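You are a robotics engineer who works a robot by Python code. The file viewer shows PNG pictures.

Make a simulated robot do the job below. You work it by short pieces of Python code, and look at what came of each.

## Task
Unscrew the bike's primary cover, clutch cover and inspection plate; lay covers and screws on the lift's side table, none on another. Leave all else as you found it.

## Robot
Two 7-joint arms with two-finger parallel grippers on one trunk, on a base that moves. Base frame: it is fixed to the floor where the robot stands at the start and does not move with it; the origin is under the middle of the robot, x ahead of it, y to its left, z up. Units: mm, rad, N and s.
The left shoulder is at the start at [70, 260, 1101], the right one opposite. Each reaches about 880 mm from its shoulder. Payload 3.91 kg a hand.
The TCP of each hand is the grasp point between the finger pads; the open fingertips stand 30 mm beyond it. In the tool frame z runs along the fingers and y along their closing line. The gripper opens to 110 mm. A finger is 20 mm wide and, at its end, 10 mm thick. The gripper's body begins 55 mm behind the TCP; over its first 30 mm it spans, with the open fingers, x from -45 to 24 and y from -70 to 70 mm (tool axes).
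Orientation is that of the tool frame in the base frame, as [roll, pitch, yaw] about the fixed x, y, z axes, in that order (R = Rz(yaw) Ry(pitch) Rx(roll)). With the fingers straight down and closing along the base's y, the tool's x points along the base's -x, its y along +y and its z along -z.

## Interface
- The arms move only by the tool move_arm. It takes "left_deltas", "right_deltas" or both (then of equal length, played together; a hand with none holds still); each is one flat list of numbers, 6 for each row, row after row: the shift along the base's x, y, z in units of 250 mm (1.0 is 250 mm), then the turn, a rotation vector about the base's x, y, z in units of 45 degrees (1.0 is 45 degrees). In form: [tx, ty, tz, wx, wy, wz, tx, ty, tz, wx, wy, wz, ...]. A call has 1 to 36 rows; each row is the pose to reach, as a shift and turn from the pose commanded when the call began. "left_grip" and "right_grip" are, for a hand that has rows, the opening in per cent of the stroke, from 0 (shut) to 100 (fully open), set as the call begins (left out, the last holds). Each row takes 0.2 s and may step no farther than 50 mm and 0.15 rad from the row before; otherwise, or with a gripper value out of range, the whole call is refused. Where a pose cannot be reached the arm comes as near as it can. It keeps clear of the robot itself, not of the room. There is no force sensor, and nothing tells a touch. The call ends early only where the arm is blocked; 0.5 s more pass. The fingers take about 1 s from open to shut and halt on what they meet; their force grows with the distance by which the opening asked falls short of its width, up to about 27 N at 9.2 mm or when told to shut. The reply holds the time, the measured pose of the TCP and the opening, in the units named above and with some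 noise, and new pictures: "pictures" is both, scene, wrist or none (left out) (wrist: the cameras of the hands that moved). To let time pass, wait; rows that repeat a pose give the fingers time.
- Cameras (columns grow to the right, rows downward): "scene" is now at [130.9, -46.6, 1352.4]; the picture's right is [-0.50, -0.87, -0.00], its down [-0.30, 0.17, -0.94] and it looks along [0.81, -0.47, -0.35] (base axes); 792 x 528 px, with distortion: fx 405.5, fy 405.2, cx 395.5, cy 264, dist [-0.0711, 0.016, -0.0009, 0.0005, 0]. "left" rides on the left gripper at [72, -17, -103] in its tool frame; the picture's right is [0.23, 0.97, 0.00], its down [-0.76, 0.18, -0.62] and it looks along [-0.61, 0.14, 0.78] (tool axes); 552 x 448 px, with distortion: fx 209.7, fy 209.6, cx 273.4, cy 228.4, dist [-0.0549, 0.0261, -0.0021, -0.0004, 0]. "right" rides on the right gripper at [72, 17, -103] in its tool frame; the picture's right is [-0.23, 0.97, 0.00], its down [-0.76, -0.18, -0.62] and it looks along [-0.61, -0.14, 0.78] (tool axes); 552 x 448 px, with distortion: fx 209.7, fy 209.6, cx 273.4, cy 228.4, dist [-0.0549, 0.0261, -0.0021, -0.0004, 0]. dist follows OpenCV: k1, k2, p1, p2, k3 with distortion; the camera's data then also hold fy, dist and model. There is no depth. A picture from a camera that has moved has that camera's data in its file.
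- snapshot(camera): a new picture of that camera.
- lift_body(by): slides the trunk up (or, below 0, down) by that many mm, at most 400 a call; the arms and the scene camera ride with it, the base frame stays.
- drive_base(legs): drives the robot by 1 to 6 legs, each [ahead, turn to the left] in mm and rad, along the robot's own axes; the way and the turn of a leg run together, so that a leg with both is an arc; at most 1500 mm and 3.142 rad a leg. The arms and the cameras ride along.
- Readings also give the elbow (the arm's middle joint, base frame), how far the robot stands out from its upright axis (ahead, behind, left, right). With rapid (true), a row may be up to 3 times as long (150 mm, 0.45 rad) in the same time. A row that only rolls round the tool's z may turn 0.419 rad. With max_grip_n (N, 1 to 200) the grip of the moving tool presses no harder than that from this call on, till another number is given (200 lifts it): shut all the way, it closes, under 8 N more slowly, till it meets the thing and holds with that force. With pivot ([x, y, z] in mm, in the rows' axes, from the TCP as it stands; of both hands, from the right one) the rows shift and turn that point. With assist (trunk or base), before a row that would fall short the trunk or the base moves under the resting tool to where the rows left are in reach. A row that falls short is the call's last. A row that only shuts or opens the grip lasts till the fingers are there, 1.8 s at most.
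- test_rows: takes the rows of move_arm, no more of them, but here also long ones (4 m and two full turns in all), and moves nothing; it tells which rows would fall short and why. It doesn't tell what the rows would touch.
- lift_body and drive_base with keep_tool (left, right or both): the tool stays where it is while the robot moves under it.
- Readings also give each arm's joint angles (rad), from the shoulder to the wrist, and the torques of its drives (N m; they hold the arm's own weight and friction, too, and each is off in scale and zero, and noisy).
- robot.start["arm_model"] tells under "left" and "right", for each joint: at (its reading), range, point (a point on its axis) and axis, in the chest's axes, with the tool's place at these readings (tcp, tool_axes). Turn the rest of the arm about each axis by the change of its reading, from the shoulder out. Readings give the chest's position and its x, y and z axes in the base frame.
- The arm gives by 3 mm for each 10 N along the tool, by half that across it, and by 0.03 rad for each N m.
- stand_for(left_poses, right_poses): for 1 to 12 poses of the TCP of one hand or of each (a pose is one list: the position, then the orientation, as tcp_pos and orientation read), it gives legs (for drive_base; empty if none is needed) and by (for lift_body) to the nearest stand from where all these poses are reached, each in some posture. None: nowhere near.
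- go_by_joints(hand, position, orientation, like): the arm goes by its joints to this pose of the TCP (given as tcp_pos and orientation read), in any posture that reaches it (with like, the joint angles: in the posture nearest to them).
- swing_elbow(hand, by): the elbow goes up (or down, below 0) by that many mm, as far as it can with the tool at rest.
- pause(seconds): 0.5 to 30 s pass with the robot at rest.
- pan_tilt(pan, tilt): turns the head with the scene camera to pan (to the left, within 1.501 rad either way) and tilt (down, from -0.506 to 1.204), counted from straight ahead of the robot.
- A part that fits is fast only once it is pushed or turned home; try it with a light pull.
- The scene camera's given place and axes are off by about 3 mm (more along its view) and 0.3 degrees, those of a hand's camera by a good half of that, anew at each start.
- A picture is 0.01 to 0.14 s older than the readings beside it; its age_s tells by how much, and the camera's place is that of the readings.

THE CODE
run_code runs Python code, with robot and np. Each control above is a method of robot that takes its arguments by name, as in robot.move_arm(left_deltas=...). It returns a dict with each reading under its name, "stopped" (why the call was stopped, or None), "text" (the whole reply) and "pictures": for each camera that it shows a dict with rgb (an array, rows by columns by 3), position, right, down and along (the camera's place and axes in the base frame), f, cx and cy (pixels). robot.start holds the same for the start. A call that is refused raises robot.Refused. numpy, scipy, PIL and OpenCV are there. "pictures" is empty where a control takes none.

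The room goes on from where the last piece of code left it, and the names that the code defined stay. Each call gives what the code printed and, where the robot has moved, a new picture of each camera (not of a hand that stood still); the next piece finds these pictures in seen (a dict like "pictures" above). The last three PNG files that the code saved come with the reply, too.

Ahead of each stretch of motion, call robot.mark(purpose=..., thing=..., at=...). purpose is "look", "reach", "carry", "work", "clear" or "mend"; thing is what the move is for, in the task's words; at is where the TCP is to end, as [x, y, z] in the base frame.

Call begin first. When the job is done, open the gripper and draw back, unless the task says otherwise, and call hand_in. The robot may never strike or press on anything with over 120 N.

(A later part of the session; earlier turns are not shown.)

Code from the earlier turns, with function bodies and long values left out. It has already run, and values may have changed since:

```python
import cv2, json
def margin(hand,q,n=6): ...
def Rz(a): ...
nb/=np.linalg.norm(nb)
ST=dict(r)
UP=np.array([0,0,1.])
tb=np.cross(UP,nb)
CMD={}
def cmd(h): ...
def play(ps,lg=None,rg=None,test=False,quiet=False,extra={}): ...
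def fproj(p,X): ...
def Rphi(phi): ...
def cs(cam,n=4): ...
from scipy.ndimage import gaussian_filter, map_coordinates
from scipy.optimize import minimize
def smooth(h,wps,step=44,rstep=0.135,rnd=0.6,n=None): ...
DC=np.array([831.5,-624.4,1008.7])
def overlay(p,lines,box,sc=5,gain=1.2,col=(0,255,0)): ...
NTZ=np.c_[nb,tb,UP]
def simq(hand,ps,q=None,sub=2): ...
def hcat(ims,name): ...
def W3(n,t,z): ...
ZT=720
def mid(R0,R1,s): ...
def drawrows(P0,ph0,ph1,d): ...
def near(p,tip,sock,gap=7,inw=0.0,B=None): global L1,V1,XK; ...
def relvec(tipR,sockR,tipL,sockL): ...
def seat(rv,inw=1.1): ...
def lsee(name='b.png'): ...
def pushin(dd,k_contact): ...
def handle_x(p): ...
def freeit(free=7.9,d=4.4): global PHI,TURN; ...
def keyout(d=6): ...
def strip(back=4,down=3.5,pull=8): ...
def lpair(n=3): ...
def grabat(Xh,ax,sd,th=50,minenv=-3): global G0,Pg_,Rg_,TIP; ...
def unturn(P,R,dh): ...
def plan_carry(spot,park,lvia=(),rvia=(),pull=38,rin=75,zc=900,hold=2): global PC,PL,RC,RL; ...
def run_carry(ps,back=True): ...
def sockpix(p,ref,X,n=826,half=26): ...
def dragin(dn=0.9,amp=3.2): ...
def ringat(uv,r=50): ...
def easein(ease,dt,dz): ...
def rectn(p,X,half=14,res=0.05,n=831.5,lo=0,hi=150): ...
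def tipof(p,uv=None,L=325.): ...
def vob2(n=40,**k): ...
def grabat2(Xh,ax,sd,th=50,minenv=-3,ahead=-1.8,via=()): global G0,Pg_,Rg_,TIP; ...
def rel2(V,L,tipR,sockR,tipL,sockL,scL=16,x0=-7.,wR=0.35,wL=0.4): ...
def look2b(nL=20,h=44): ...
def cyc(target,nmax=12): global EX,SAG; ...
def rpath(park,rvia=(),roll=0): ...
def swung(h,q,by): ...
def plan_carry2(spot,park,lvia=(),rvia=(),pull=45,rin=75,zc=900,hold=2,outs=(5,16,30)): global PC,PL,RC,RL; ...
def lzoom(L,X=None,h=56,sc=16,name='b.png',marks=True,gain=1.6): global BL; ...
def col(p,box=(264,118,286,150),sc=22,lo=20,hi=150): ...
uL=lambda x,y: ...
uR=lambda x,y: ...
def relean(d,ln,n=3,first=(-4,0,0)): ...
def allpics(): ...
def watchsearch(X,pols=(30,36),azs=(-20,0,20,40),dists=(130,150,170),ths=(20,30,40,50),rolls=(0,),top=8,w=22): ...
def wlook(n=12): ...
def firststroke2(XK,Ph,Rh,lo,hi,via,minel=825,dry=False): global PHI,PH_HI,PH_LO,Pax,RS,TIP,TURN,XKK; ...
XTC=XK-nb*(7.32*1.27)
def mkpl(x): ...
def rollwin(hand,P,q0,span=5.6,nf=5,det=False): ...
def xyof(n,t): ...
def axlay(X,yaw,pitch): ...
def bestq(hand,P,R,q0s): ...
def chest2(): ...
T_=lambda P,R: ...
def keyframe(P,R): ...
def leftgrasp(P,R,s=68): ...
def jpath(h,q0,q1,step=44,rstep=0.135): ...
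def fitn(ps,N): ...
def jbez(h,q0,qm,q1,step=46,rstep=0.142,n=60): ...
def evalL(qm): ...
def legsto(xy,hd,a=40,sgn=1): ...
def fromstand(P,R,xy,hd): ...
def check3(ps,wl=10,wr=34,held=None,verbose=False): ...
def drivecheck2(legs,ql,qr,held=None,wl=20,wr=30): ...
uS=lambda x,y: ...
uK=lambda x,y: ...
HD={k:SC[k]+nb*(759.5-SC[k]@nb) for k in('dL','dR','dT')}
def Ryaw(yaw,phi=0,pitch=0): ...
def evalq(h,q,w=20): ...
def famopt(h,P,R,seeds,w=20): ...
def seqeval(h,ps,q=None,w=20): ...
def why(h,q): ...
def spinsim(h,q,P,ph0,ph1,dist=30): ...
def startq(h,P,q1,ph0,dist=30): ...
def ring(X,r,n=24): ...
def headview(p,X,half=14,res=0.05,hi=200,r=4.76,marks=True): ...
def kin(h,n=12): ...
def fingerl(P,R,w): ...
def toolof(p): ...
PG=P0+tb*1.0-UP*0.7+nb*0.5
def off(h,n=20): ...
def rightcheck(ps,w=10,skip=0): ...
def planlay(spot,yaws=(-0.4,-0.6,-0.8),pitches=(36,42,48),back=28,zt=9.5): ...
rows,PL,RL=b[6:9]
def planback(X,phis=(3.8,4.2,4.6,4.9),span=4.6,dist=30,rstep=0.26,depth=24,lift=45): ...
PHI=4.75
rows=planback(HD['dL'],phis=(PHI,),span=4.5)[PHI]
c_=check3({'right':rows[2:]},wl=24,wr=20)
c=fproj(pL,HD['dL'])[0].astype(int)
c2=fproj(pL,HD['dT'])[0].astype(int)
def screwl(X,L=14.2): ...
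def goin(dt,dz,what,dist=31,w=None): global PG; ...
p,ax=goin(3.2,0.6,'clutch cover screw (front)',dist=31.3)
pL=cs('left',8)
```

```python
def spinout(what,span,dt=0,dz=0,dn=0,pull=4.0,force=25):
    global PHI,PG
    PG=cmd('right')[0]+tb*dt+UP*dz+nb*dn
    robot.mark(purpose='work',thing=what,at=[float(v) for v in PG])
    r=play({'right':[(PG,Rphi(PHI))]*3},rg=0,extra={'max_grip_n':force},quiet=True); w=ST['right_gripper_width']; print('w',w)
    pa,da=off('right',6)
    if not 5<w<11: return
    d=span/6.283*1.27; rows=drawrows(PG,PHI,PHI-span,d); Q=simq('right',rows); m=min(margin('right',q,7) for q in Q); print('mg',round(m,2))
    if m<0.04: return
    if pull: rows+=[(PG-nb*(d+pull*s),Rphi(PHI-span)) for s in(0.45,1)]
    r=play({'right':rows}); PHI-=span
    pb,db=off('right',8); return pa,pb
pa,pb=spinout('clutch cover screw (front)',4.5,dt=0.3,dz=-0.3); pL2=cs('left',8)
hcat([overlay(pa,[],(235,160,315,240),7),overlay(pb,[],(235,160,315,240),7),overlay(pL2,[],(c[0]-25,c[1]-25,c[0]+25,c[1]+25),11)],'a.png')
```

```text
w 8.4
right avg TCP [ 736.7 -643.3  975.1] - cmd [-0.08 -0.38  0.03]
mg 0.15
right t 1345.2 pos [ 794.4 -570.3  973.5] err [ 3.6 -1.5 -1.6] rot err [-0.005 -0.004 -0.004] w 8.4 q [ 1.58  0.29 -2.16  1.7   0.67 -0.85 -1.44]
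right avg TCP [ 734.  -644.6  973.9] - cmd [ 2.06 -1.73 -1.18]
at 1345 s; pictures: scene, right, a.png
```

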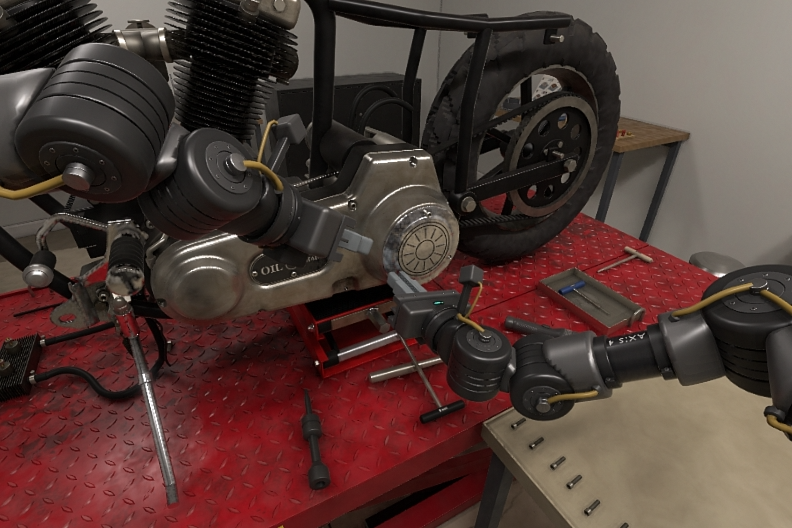

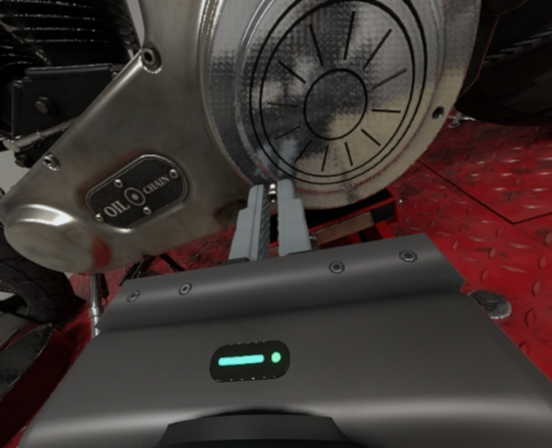

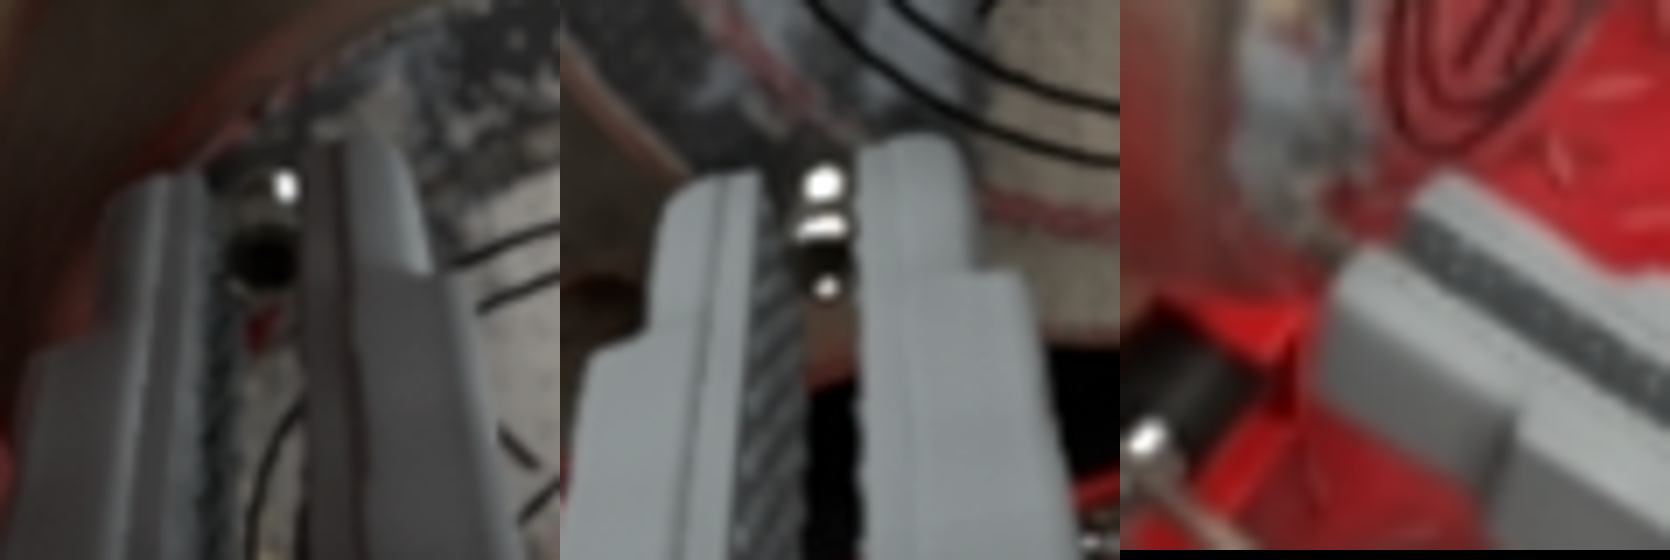

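```python
P0=cmd('right')[0]+nb*1.6-tb*0.3
for sp in(1.2,1.4,1.6):
    Q=simq('right',drawrows(P0,PHI,PHI-sp,0.3)); print(sp,Q[-1].round(2))
sp=1.25
rows=[(P0,Rphi(PHI))]+drawrows(P0,PHI,PHI-sp,0.3)+[(P0-nb*2,Rphi(PHI-sp))]
r=play({'right':rows}); PHI-=sp
pb,db=off('right',8); pL3=cs('left',8)
hcat([overlay(pb,[],(235,160,315,240),7),overlay(pL2,[],(c[0]-25,c[1]-25,c[0]+25,c[1]+25),11),overlay(pL3,[],(c[0]-25,c[1]-25,c[0]+25,c[1]+25),11)],'a.png')
```

```text
1.2 [ 1.81  0.11 -2.56  1.71  0.79 -0.98 -2.29]
1.4 [ 1.85  0.07 -2.63  1.7   0.8  -1.   -2.42]
1.6 [ 1.88  0.02 -2.7   1.7   0.81 -1.03 -2.55]
right t 1347.1 pos [ 790.5 -569.9  974.1] err [ 0.1 -0.7 -1. ] rot err [-0.002  0.003  0.003] w 8.4 q [ 1.67  0.25 -2.3   1.72  0.7  -0.89 -2.57]
right avg TCP [ 730.5 -643.5  976.1] - cmd [-0.97 -0.33  0.96]
at 1347 s; pictures: scene, right, a.png
```

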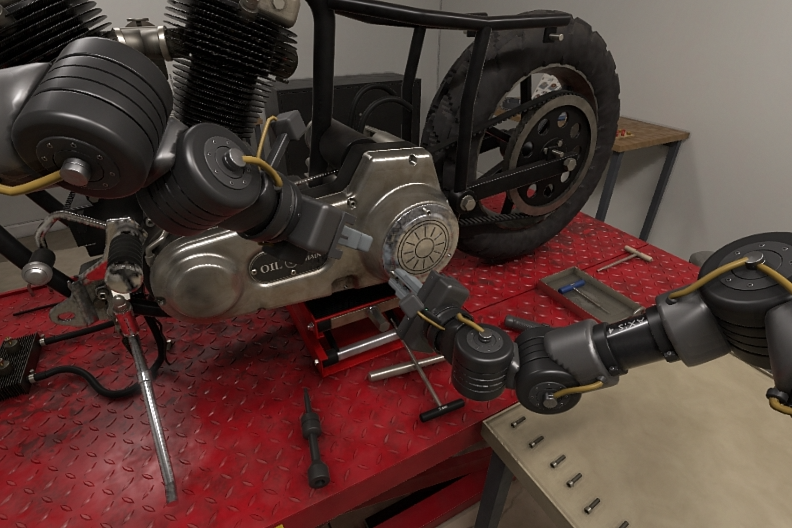

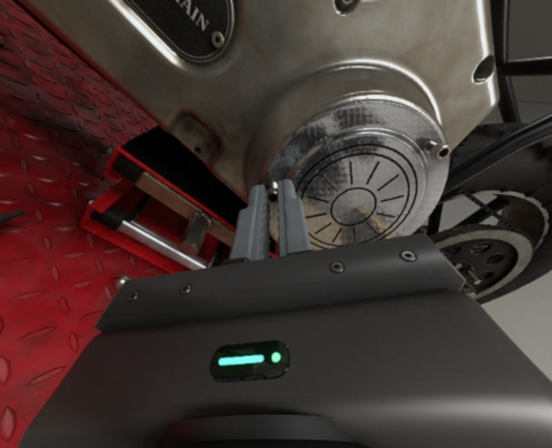

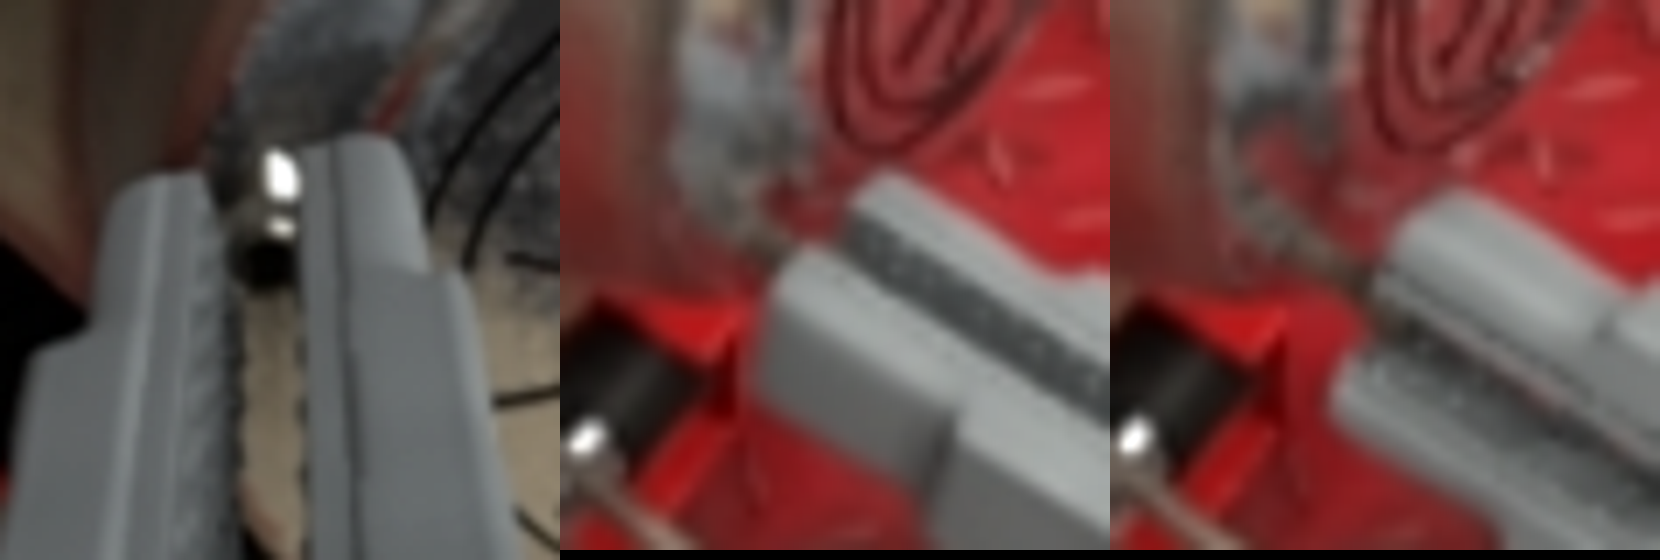

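```python
print(ST['chest position'])
def carry(spot,what,yaw=-0.8,pitch=36,zt=8.3,back=22,mn=0.08):
    global PL,RL
    P,R=cmd('right'); PL,RL=axlay(W3(*spot,ZT+zt+(10*np.cos(np.radians(pitch))-7.5)),yaw,np.radians(pitch))
    rows=[(P-nb*7,R)]+smooth('right',[(P-nb*back,R),(P-nb*90-tb*25,mid(R,RL,0.2)),(PL+UP*75-RL[:,2]*10,RL),(PL+UP*16,RL)],rnd=0.9)[0:]
    rows=[x for i,x in enumerate(rows) if i==0 or (x[0]-P)@nb<-8]+[(PL+UP*6,RL),(PL+UP*1.5,RL),(PL,RL)]
    c_=check3({'right':rows},wl=24,wr=9)
    if c_[0]<15 or c_[3]<15 or c_[4]<30 or c_[6]<mn: print('NOT MOVED'); return False
    robot.mark(purpose='carry',thing=what+' to the side table',at=[float(v) for v in PL])
    r=play({'right':rows}); p,d=off('right',6); overlay(p,[],(195,100,355,260),5).save('a.png'); return True
carry((517,-1035),'clutch cover screw (front)')
```

```text
[178.8, -293.5, 1108.0]
rows 20 {'arms': 56.0, 'envL': 89.0, 'envR': -7.0, 'forearms': 68.0, 'furn': 62.0, 'mgL': 0.41, 'mgR': -0.14} qL [ 2.04  0.6  -1.54  2.08 -1.05 -0.27 -0.65] qR [ 0.67  0.81 -0.89  1.58 -0.25 -1.01 -1.66]
NOT MOVED
at 1347 s; pictures: none, as the robot has not moved
```

```python
print(check3.Q['right'].round(2))
def carryrows(spot,yaw,pitch,f1,f2,zt=8.3,back=22,side=25,up=0):
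    P,R=cmd('right'); PL,RL=axlay(W3(*spot,ZT+zt+(10*np.cos(np.radians(pitch))-7.5)),yaw,np.radians(pitch))
    R1=R@Rz(f1)
    rows=[(P-nb*7,R),(P-nb*back*0.8,R@Rz(f1*0.1))]
    old=CMD['right']; CMD['right']=rows[-1]
    rows+=smooth('right',[(P-nb*70-tb*side+UP*up,mid(R1,RL,f2)),(PL+UP*75-RL[:,2]*10,RL),(PL+UP*16,RL)],rnd=0.9)+[(PL+UP*6,RL),(PL+UP*1.5,RL),(PL,RL)]
    CMD['right']=old; return rows,PL,RL
for f1,f2,side in((0.6,0,25),(0.9,0,60),(0.5,0.2,80),(1.0,0.1,100)):
    rows,PL,RL=carryrows((517,-1035),-0.8,36,f1,f2,side=side); check3({'right':rows},wl=24,wr=9)
```

```text
[[ 1.67  0.25 -2.3   1.74  0.73 -0.9  -2.59]
 [ 1.67  0.28 -2.32  1.83  0.83 -0.97 -2.66]
 [ 1.65  0.3  -2.33  1.92  0.98 -1.07 -2.76]
 [ 1.61  0.3  -2.34  1.98  1.21 -1.15 -2.92]
 [ 1.56  0.31 -2.34  2.02  1.45 -1.2  -3.09]
 [ 1.51  0.35 -2.32  2.03  1.57 -1.23 -3.14]
 [ 1.49  0.41 -2.32  2.03  1.58 -1.25 -3.07]
 [ 1.49  0.48 -2.31  2.03  1.48 -1.29 -2.89]
 [ 1.47  0.61 -2.22  2.04  1.16 -1.31 -2.58]
 [ 1.33  0.76 -1.93  2.03  0.72 -1.29 -2.3 ]
 [ 1.12  0.85 -1.55  2.01  0.3  -1.28 -2.07]
 [ 0.92  0.87 -1.2   1.97 -0.07 -1.25 -1.86]
 [ 0.79  0.85 -0.93  1.91 -0.35 -1.22 -1.7 ]
 [ 0.72  0.82 -0.74  1.83 -0.56 -1.19 -1.57]
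 [ 0.69  0.82 -0.68  1.75 -0.61 -1.15 -1.52]
 [ 0.68  0.82 -0.73  1.68 -0.51 -1.1  -1.55]
 [ 0.68  0.82 -0.84  1.61 -0.33 -1.04 -1.63]
 [ 0.68  0.82 -0.87  1.59 -0.28 -1.02 -1.65]
 [ 0.67  0.82 -0.88  1.58 -0.26 -1.01 -1.66]
 [ 0.67  0.81 -0.89  1.58 -0.25 -1.01 -1.66]]
rows 21 {'arms': 56.0, 'envL': 89.0, 'envR': -7.0, 'forearms': 68.0, 'furn': 62.0, 'mgL': 0.41, 'mgR': 0.26} qL [ 2.04  0.6  -1.54  2.08 -1.05 -0.27 -0.65] qR [ 1.3   0.87 -1.85  1.58 -0.35 -0.91 -0.95]
rows 23 {'arms': 56.0, 'envL': 89.0, 'envR': -7.0, 'forearms': 68.0, 'furn': 62.0, 'mgL': 0.41, 'mgR': 0.26} qL [ 2.04  0.6  -1.54  2.08 -1.05 -0.27 -0.65] qR [ 1.41  0.83 -2.04  1.58 -0.35 -0.89 -0.82]
rows 21 {'arms': 56.0, 'envL': 89.0, 'envR': -7.0, 'forearms': 68.0, 'furn': 62.0, 'mgL': 0.41, 'mgR': 0.26} qL [ 2.04  0.6  -1.54  2.08 -1.05 -0.27 -0.65] qR [ 1.19  0.89 -1.68  1.58 -0.34 -0.93 -1.07]
rows 23 {'arms': 56.0, 'envL': 89.0, 'envR': -7.0, 'forearms': 68.0, 'furn': 62.0, 'mgL': 0.41, 'mgR': 0.26} qL [ 2.04  0.6  -1.54  2.08 -1.05 -0.27 -0.65] qR [ 1.41  0.83 -2.04  1.58 -0.35 -0.89 -0.82]
at 1347 s; pictures: none, as the robot has not moved
```

```python
def carry(spot,what,yaw=-0.8,pitch=36,f1=0.9,f2=0,side=60,mn=0.08,**k):
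    global PL,RL
    rows,PL,RL=carryrows(spot,yaw,pitch,f1,f2,side=side,**k); c_=check3({'right':rows},wl=24,wr=9)
    if c_[0]<15 or c_[3]<15 or c_[4]<30 or c_[6]<mn: print('NOT MOVED'); return False
    robot.mark(purpose='carry',thing=what+' to the side table',at=[float(v) for v in PL])
    r=play({'right':rows}); p,d=off('right',6); overlay(p,[],(175,100,355,260),5).save('a.png'); return True
carry((517,-1035),'clutch cover screw (front)',f1=0.8,side=55)
pL=cs('left',10); c=fproj(pL,DC)[0].astype(int); overlay(pL,[],(c[0]-80,c[1]-95,c[0]+60,c[1]+75),6).save('b.png')
```

```text
rows 22 {'arms': 56.0, 'envL': 89.0, 'envR': -7.0, 'forearms': 68.0, 'furn': 62.0, 'mgL': 0.41, 'mgR': 0.26} qL [ 2.04  0.6  -1.54  2.08 -1.05 -0.27 -0.65] qR [ 1.39  0.84 -2.    1.58 -0.35 -0.89 -0.85]
right t 1351.6 pos [ 598.1 -964.4  747.6] err [ 0.  -1.9  1.1] rot err [-0.001 -0.003  0.002] w 8.4 q [ 1.33  0.86 -1.92  1.57 -0.33 -0.9  -0.92]
right avg TCP [  501.3 -1016.5   748.7] - cmd [-0.57 -0.49  2.19]
at 1352 s; pictures: scene, right, a.png, b.png
```

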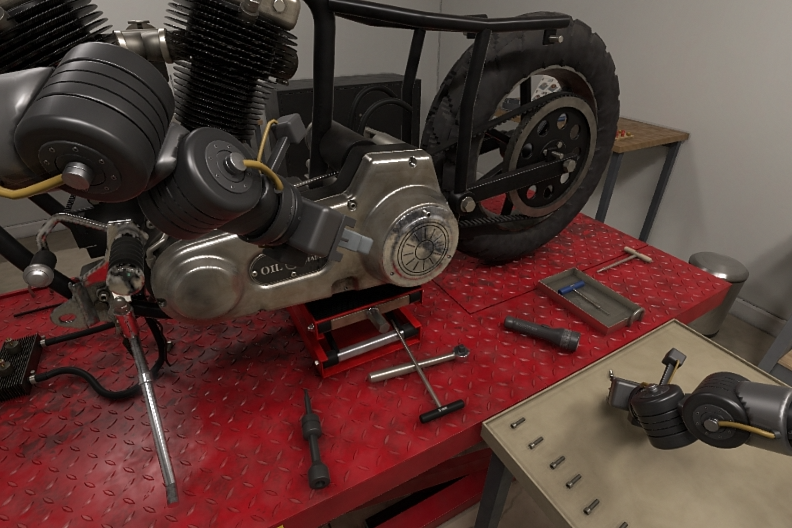

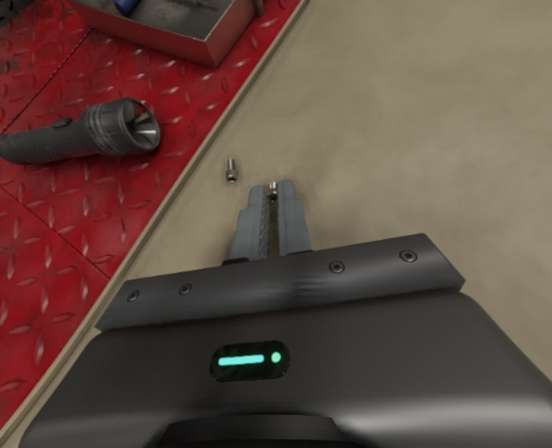

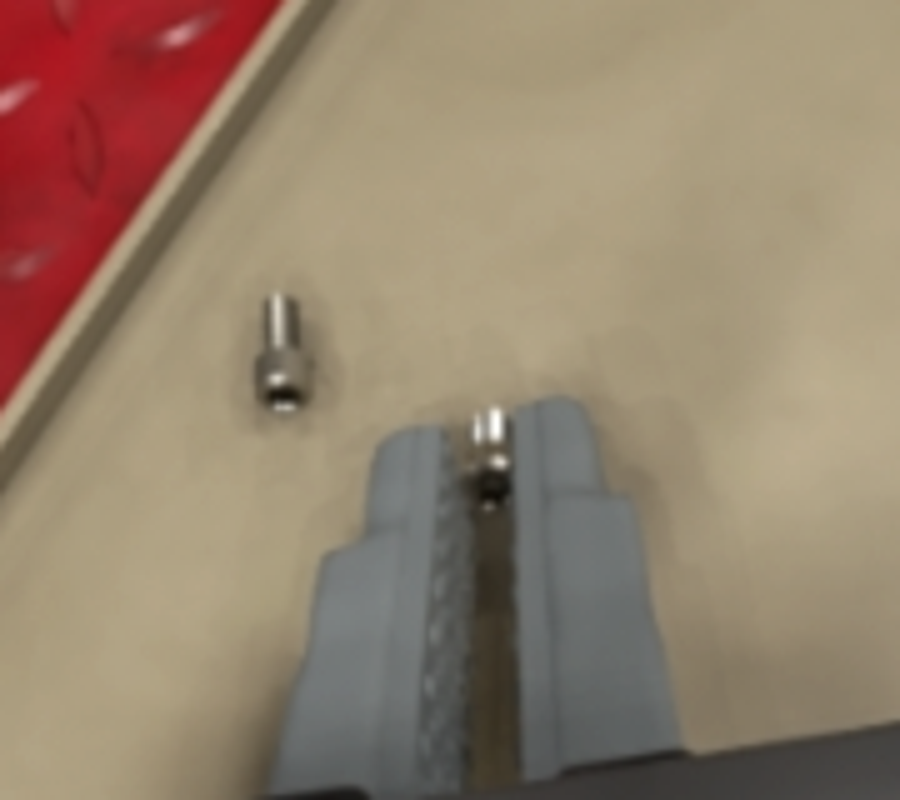

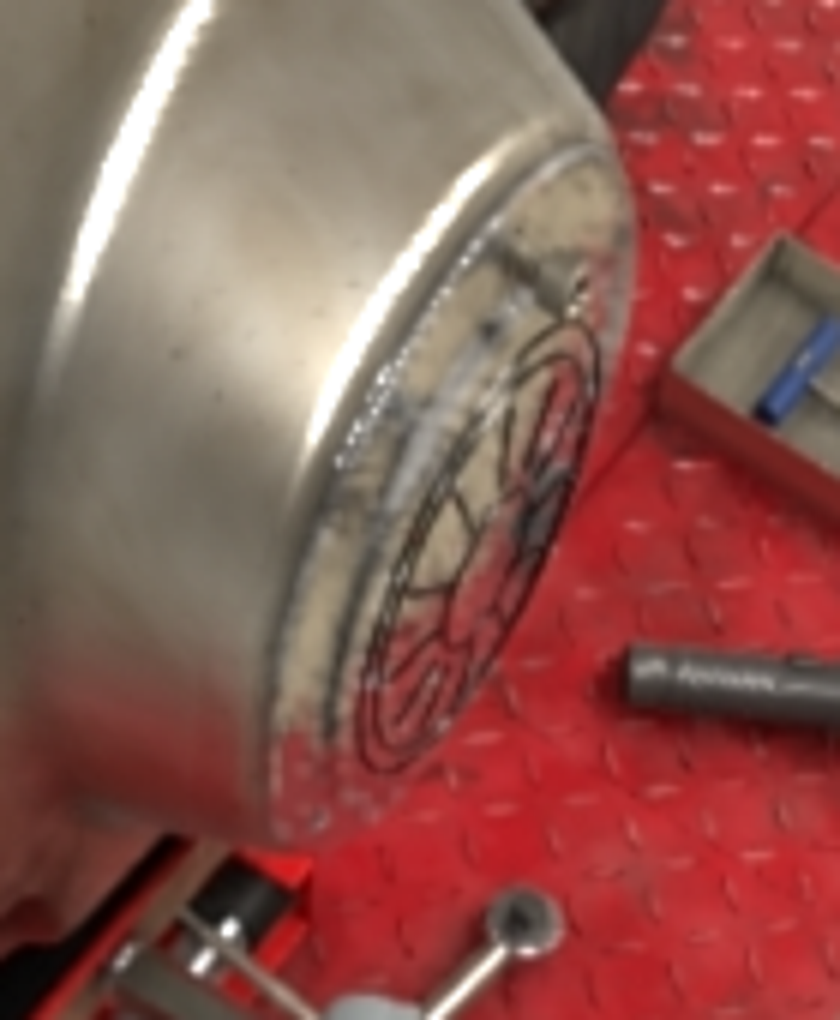

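```python
pL=cs('left',25)
def cring(n,r,C=None): C=DC if C is None else C; return ring(C+nb*(n-C@nb),r,60)
c=fproj(pL,DC)[0].astype(int); box=(c[0]-50,c[1]-70,c[0]+35,c[1]+60)
hcat([overlay(pL,[cring(767,50),cring(773.7,62),cring(773.7,75.5),cring(776,79)],box,10),overlay(pL,[],box,10)],'a.png')
```

```text
at 1352 s; pictures: a.png
```

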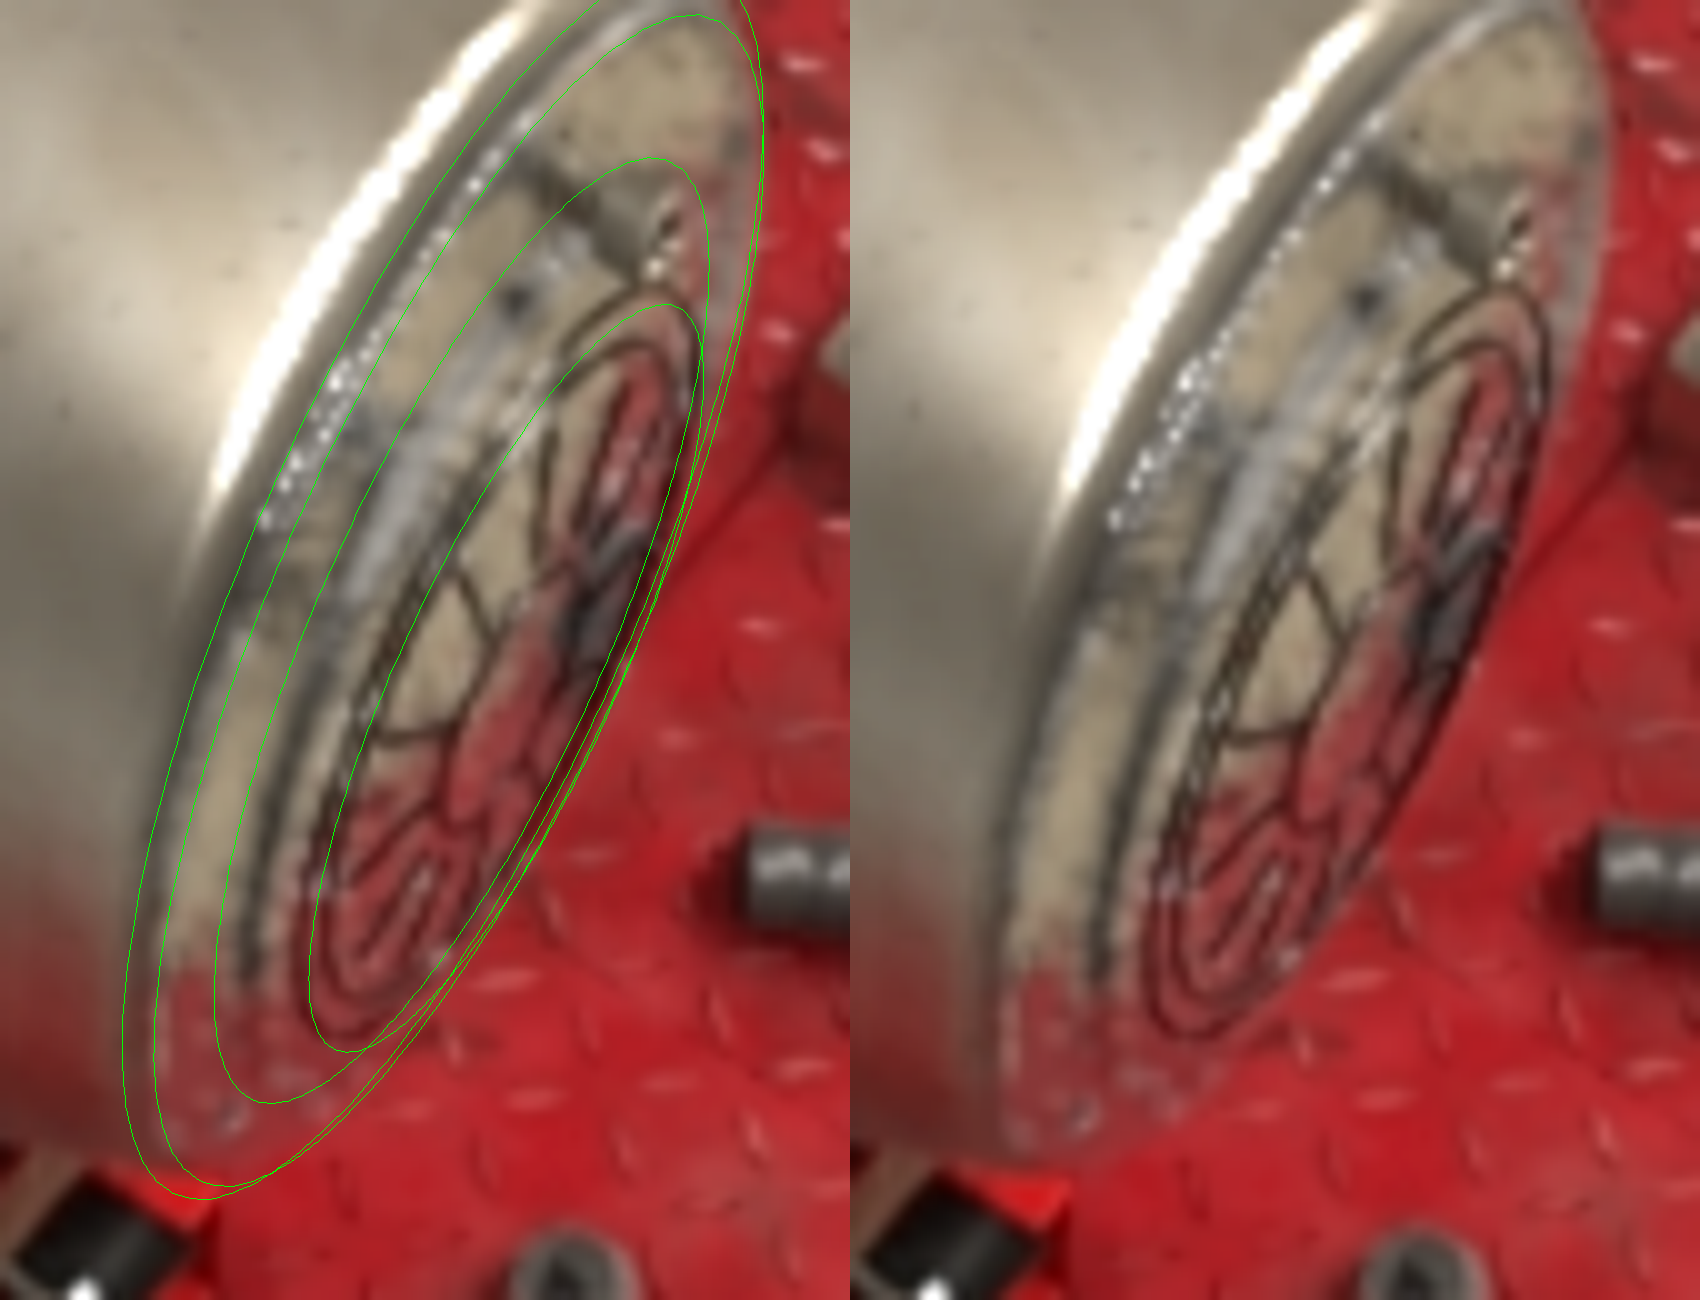

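```python
XP=W3(771.5,-780,1012); PHI=4.71
rows=planback(XP,phis=(PHI,),span=0.5,dist=22,depth=30)[PHI]
c_=check3({'right':rows[2:]},wl=24,wr=20)
if c_[0]>20 and c_[2]>0:
    P,R=cmd('right')
    robot.mark(purpose='clear',thing='clutch cover screw (front)',at=[float(v) for v in P+UP*45])
    play({'right':[(P+UP*0.5,R),(P+UP*1.0,R),(P+UP*1.0,R)]+rows[:2]},rg=19,quiet=True); pT=cs('right',3)
    robot.mark(purpose='reach',thing='clutch cover',at=[float(v) for v in XP-nb*30])
    r=play({'right':rows[2:]+[rows[-1]]},rg=0,extra={'rapid':True})
    p,d=off('right',10); pL=cs('left',8)
    hcat([overlay(pT,[],(195,120,335,240),4),overlay(p,[cring(767,50),cring(773.7,75.5)],(150,0,420,240),4)],'a.png')
    Pt,Rt=toolof(p); tipsq=Pt+np.array([[10,10,30],[10,-10,30],[-10,-10,30],[-10,10,30],[10,10,30]])@Rt.T
    overlay(pL,[tipsq],(c[0]-50,c[1]-90,c[0]+110,c[1]+60),6).save('b.png')
```

```text
4.71 22 [ 0.41 81.13 75.13] [ 0.97  0.51 -0.93  1.66 -0.11 -0.46  2.6 ] spin [  0.41 138.48 140.72] [ 1.08  0.51 -1.09  1.58 -0.03 -0.42  2.17]
rows 20 {'arms': 139.0, 'envL': 88.0, 'envR': 14.0, 'forearms': 100.0, 'furn': 123.0, 'mgL': 0.42, 'mgR': 0.4} qL [ 2.03  0.6  -1.54  2.08 -1.05 -0.28 -0.65] qR [ 0.97  0.51 -0.93  1.66 -0.1  -0.46  2.6 ]
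right t 1357.7 pos [ 791.3 -707.8 1010.2] err [-0.5 -1.3 -1.8] rot err [ 0.    -0.001  0.002] w 0.0 q [ 0.98  0.52 -0.94  1.66 -0.1  -0.45  2.6 ]
right avg TCP [ 718.5 -781.  1012. ] - cmd [-0.96 -0.98  0.02]
at 1358 s; pictures: scene, right, a.png, b.png
```

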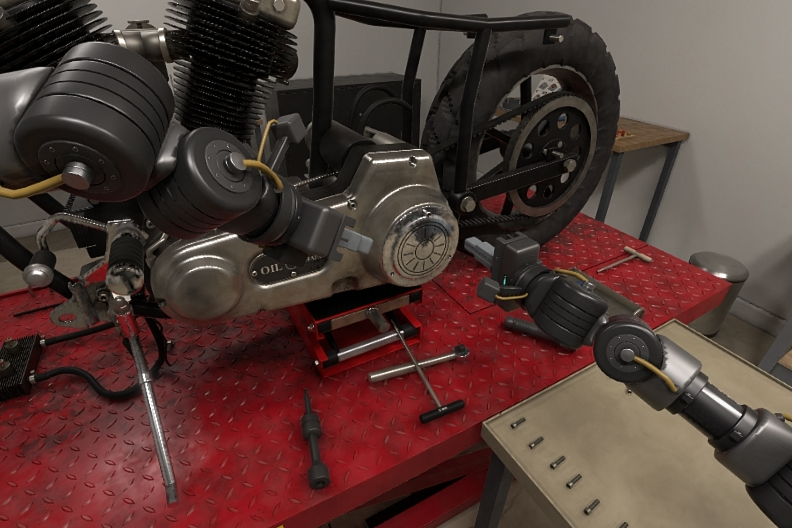

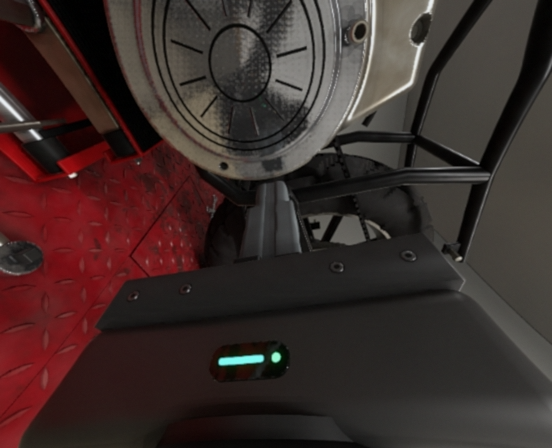

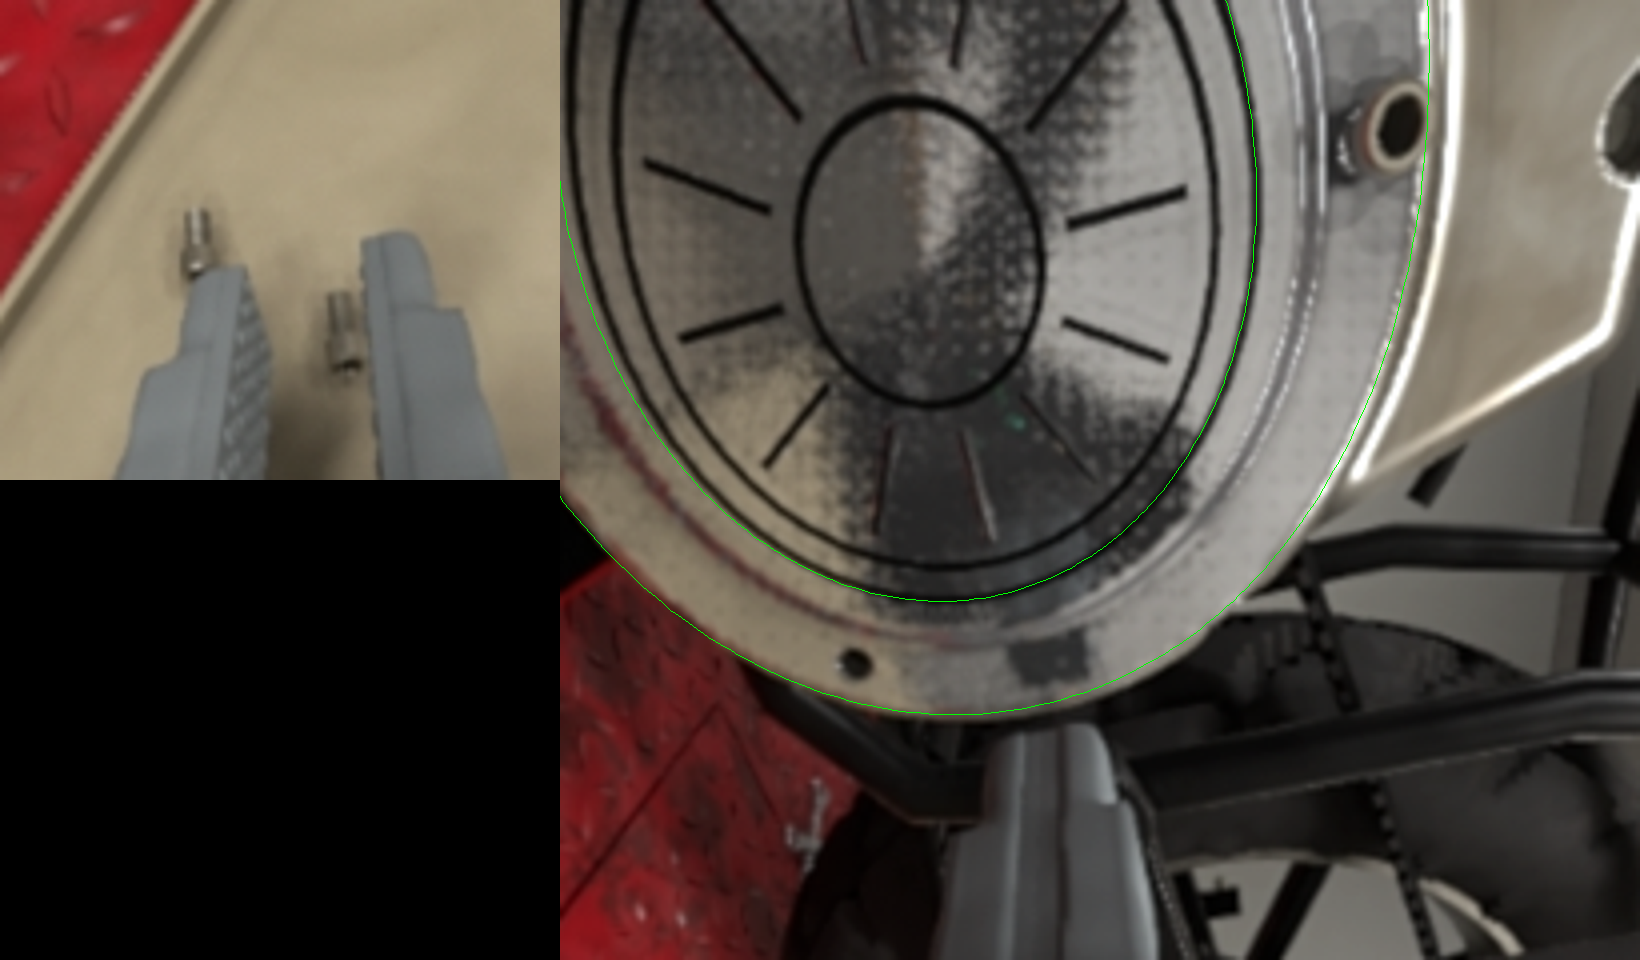

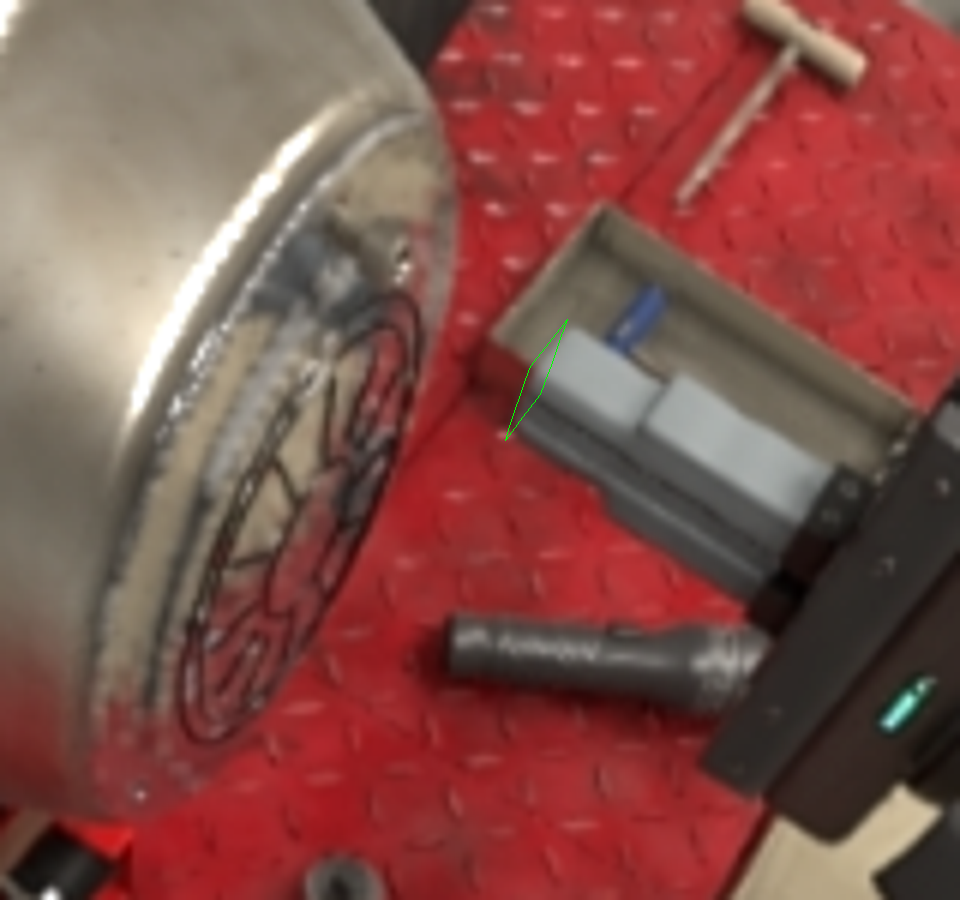

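```python
L0=cs('left',10); P0,R0=cmd('right')
P1=P0+nb*23.3+tb*4
robot.mark(purpose='work',thing='clutch cover',at=[float(v) for v in P1+tb*12])
r=play({'right':[(P0+nb*12,R0),(P0+nb*21+tb*1,R0),(P1,R0),(P1+tb*5,R0),(P1+tb*9,R0),(P1+tb*12,R0)]})
p,d=off('right',10); L1=cs('left',10)
box=(c[0]-50,c[1]-70,c[0]+70,c[1]+60)
hcat([overlay(L0,[cring(767,50)],box,7),overlay(L1,[cring(767,50)],box,7)],'a.png')
overlay(p,[cring(767,50),cring(773.7,75.5)],(130,20,420,260),4).save('b.png')
```

```text
right t 1359.3 pos [ 811.6 -692.1 1011.9] err [-1.8 -3.8 -0.1] rot err [-0.003 -0.003 -0.004] w 0.0 q [ 1.    0.46 -0.97  1.6  -0.07 -0.46  2.58]
right avg TCP [ 740.3 -766.5 1011.6] - cmd [-2.47 -2.5  -0.36]
at 1359 s; pictures: scene, right, a.png, b.png
```

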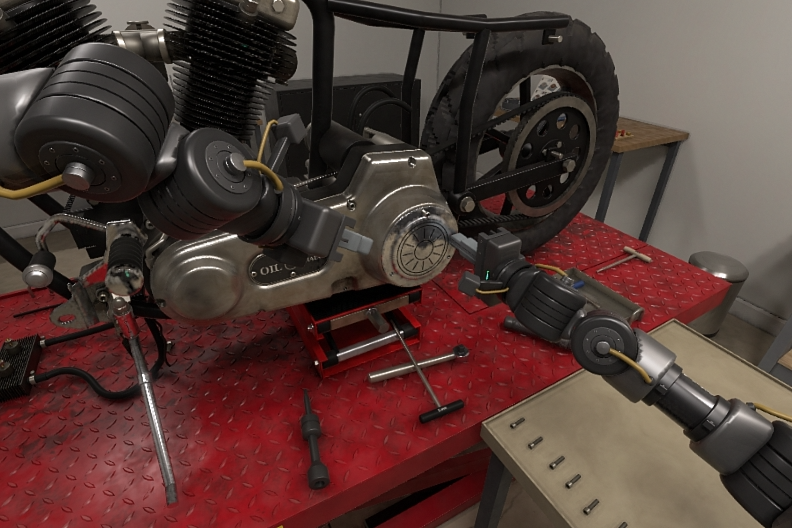

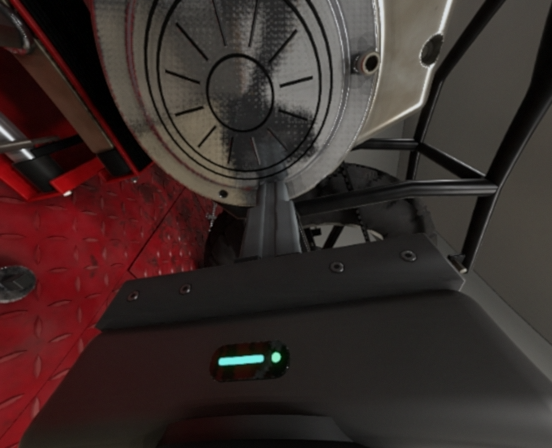

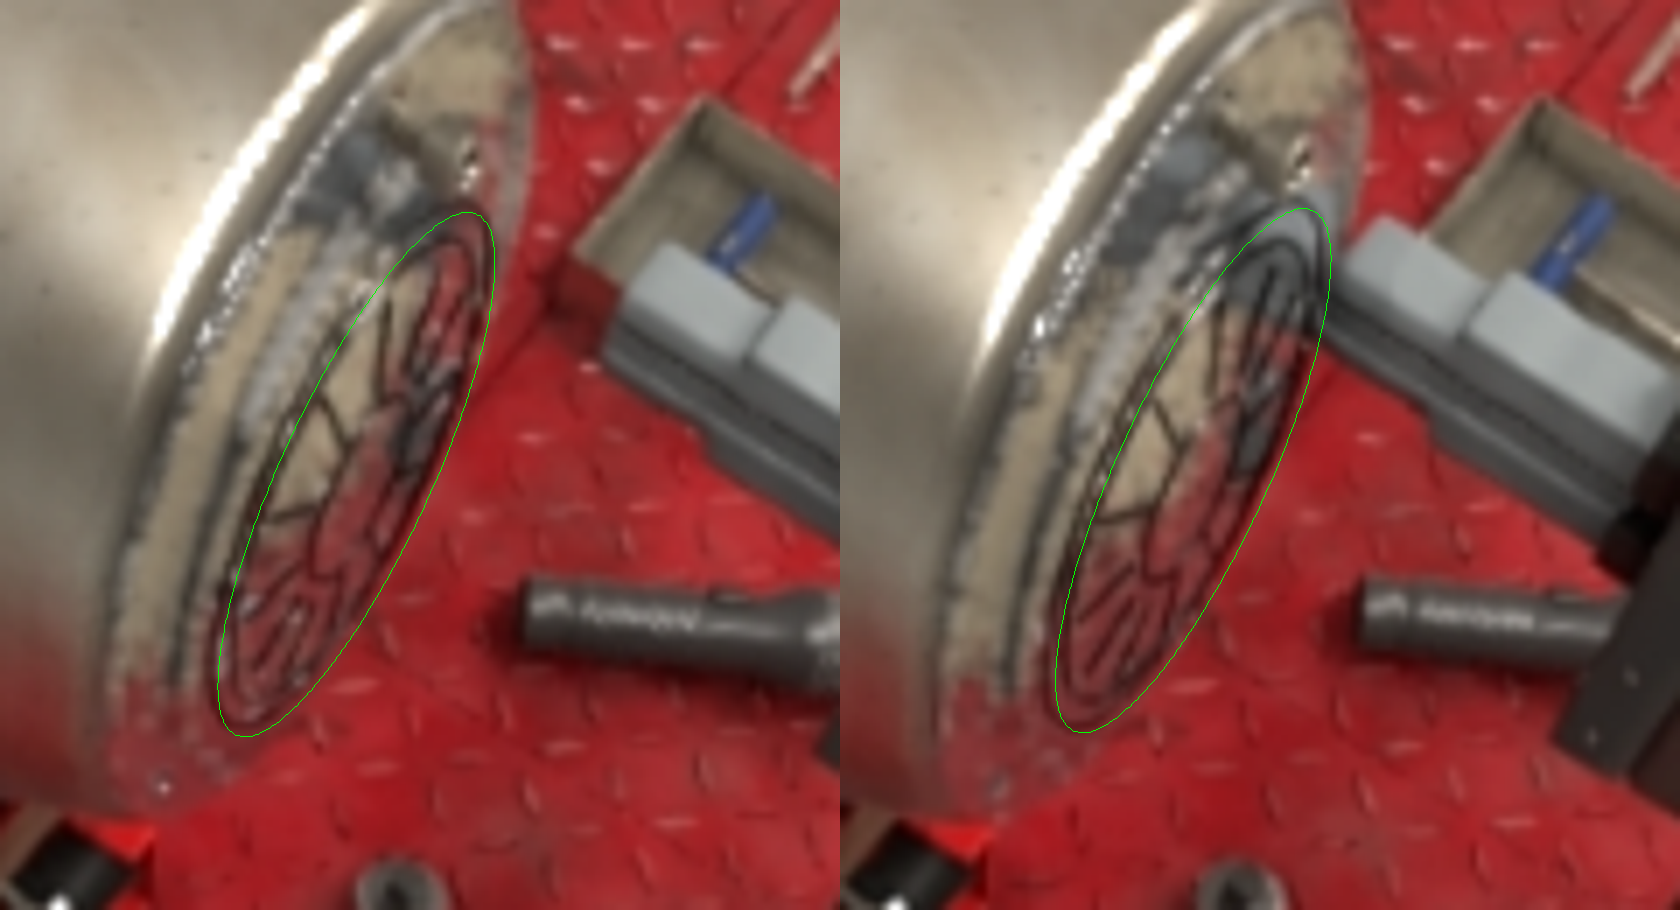

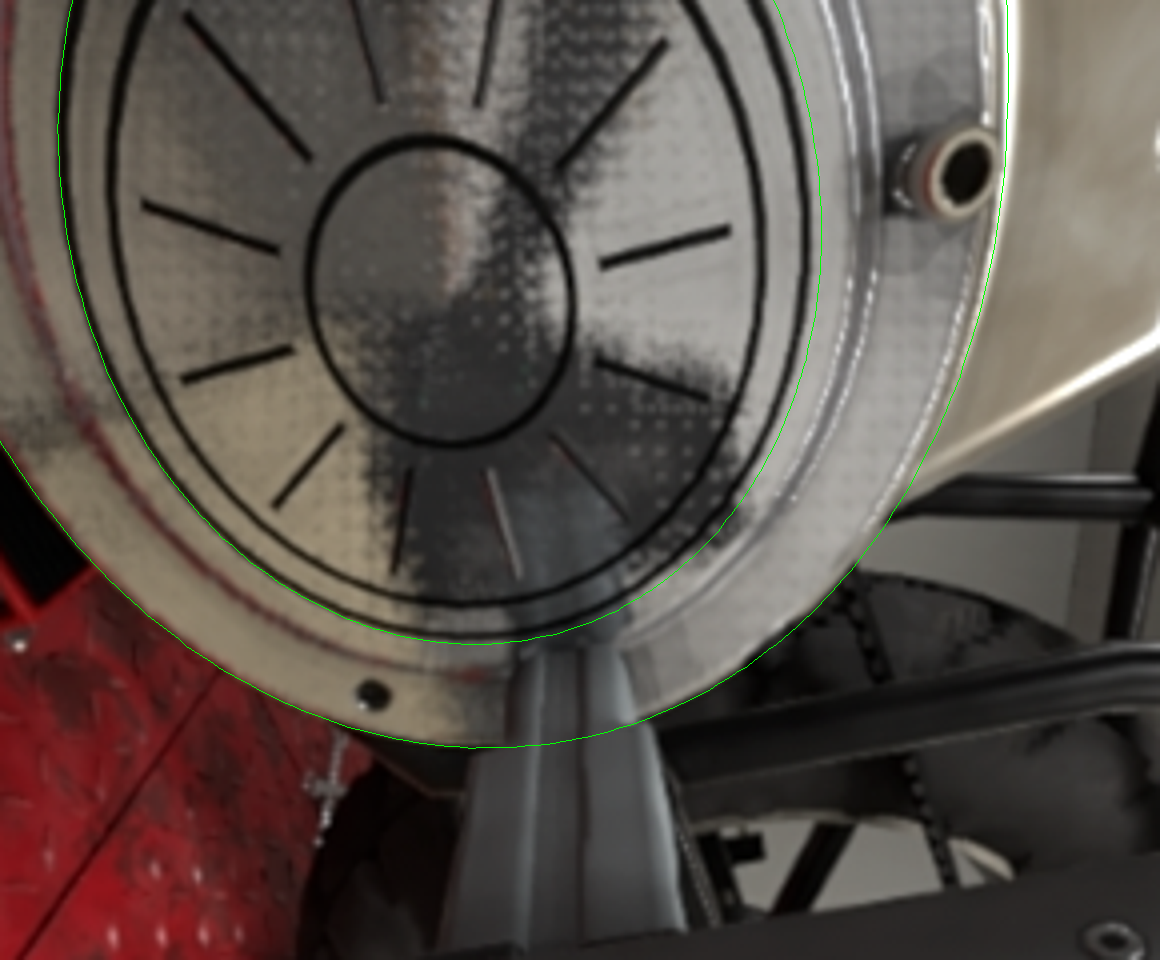

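```python
def dark(p): 
    g=np.asarray(p['rgb'],np.float32).max(2); return np.clip(1-g/(cv2.morphologyEx(g,cv2.MORPH_CLOSE,np.ones((5,5)))+1),0,1)
def regi(a,b,mask):
    ys,xs=np.nonzero(mask); v=a[ys,xs]; v=v-v.mean()
    def f(s):
        w=map_coordinates(b,[ys+s[1],xs+s[0]],order=3); w=w-w.mean(); return -(v@w)/np.sqrt((v@v)*(w@w))
    o=minimize(f,[0,0],method='Nelder-Mead',options=dict(initial_simplex=[[0,0],[-.7,0],[0,-.7]],xatol=0.005)); return o.x.round(2),round(-o.fun,2)
def pm(p,poly):
    m=np.zeros(p['rgb'].shape[:2],np.uint8); cv2.fillPoly(m,[fproj(p,poly).round().astype(np.int32)],1); return m>0
A,Bq=dark(L0),dark(L1); g0,g1=[np.asarray(x['rgb'],np.float32).mean(2) for x in(L0,L1)]
print('cover',regi(A,Bq,pm(L0,cring(767,50))), 'px per mm t',(fproj(L0,DC+tb)-fproj(L0,DC)).round(2),'n',(fproj(L0,DC+nb)-fproj(L0,DC)).round(2))
print('topcorner',regi(g0,g1,pm(L0,ring(XTC,14))))
print('plate',regi(g0,g1,pm(L0,ring(W3(825,-510,1012),30))))
m=np.zeros(g0.shape,bool); u=fproj(L0,HD['dT'])[0].astype(int); m[u[1]-7:u[1]+5,u[0]-6:u[0]+5]=1; print('dT head',regi(g0,g1,m))
print(ST['right_joint torques'])
```

```text
cover (array([-0.93,  0.18]), np.float64(0.81)) px per mm t [[-0.37  0.45]] n [[-0.62 -0.39]]
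topcorner (array([-1.5 ,  0.51]), np.float64(0.99))
plate (array([-1.1 ,  0.44]), np.float64(0.98))
dT head (array([-1.09,  0.21]), np.float64(0.84))
[23.73, -0.76, 7.0, 7.03, 1.69, 1.33, 0.0]
at 1359 s; pictures: none, as the robot has not moved
```

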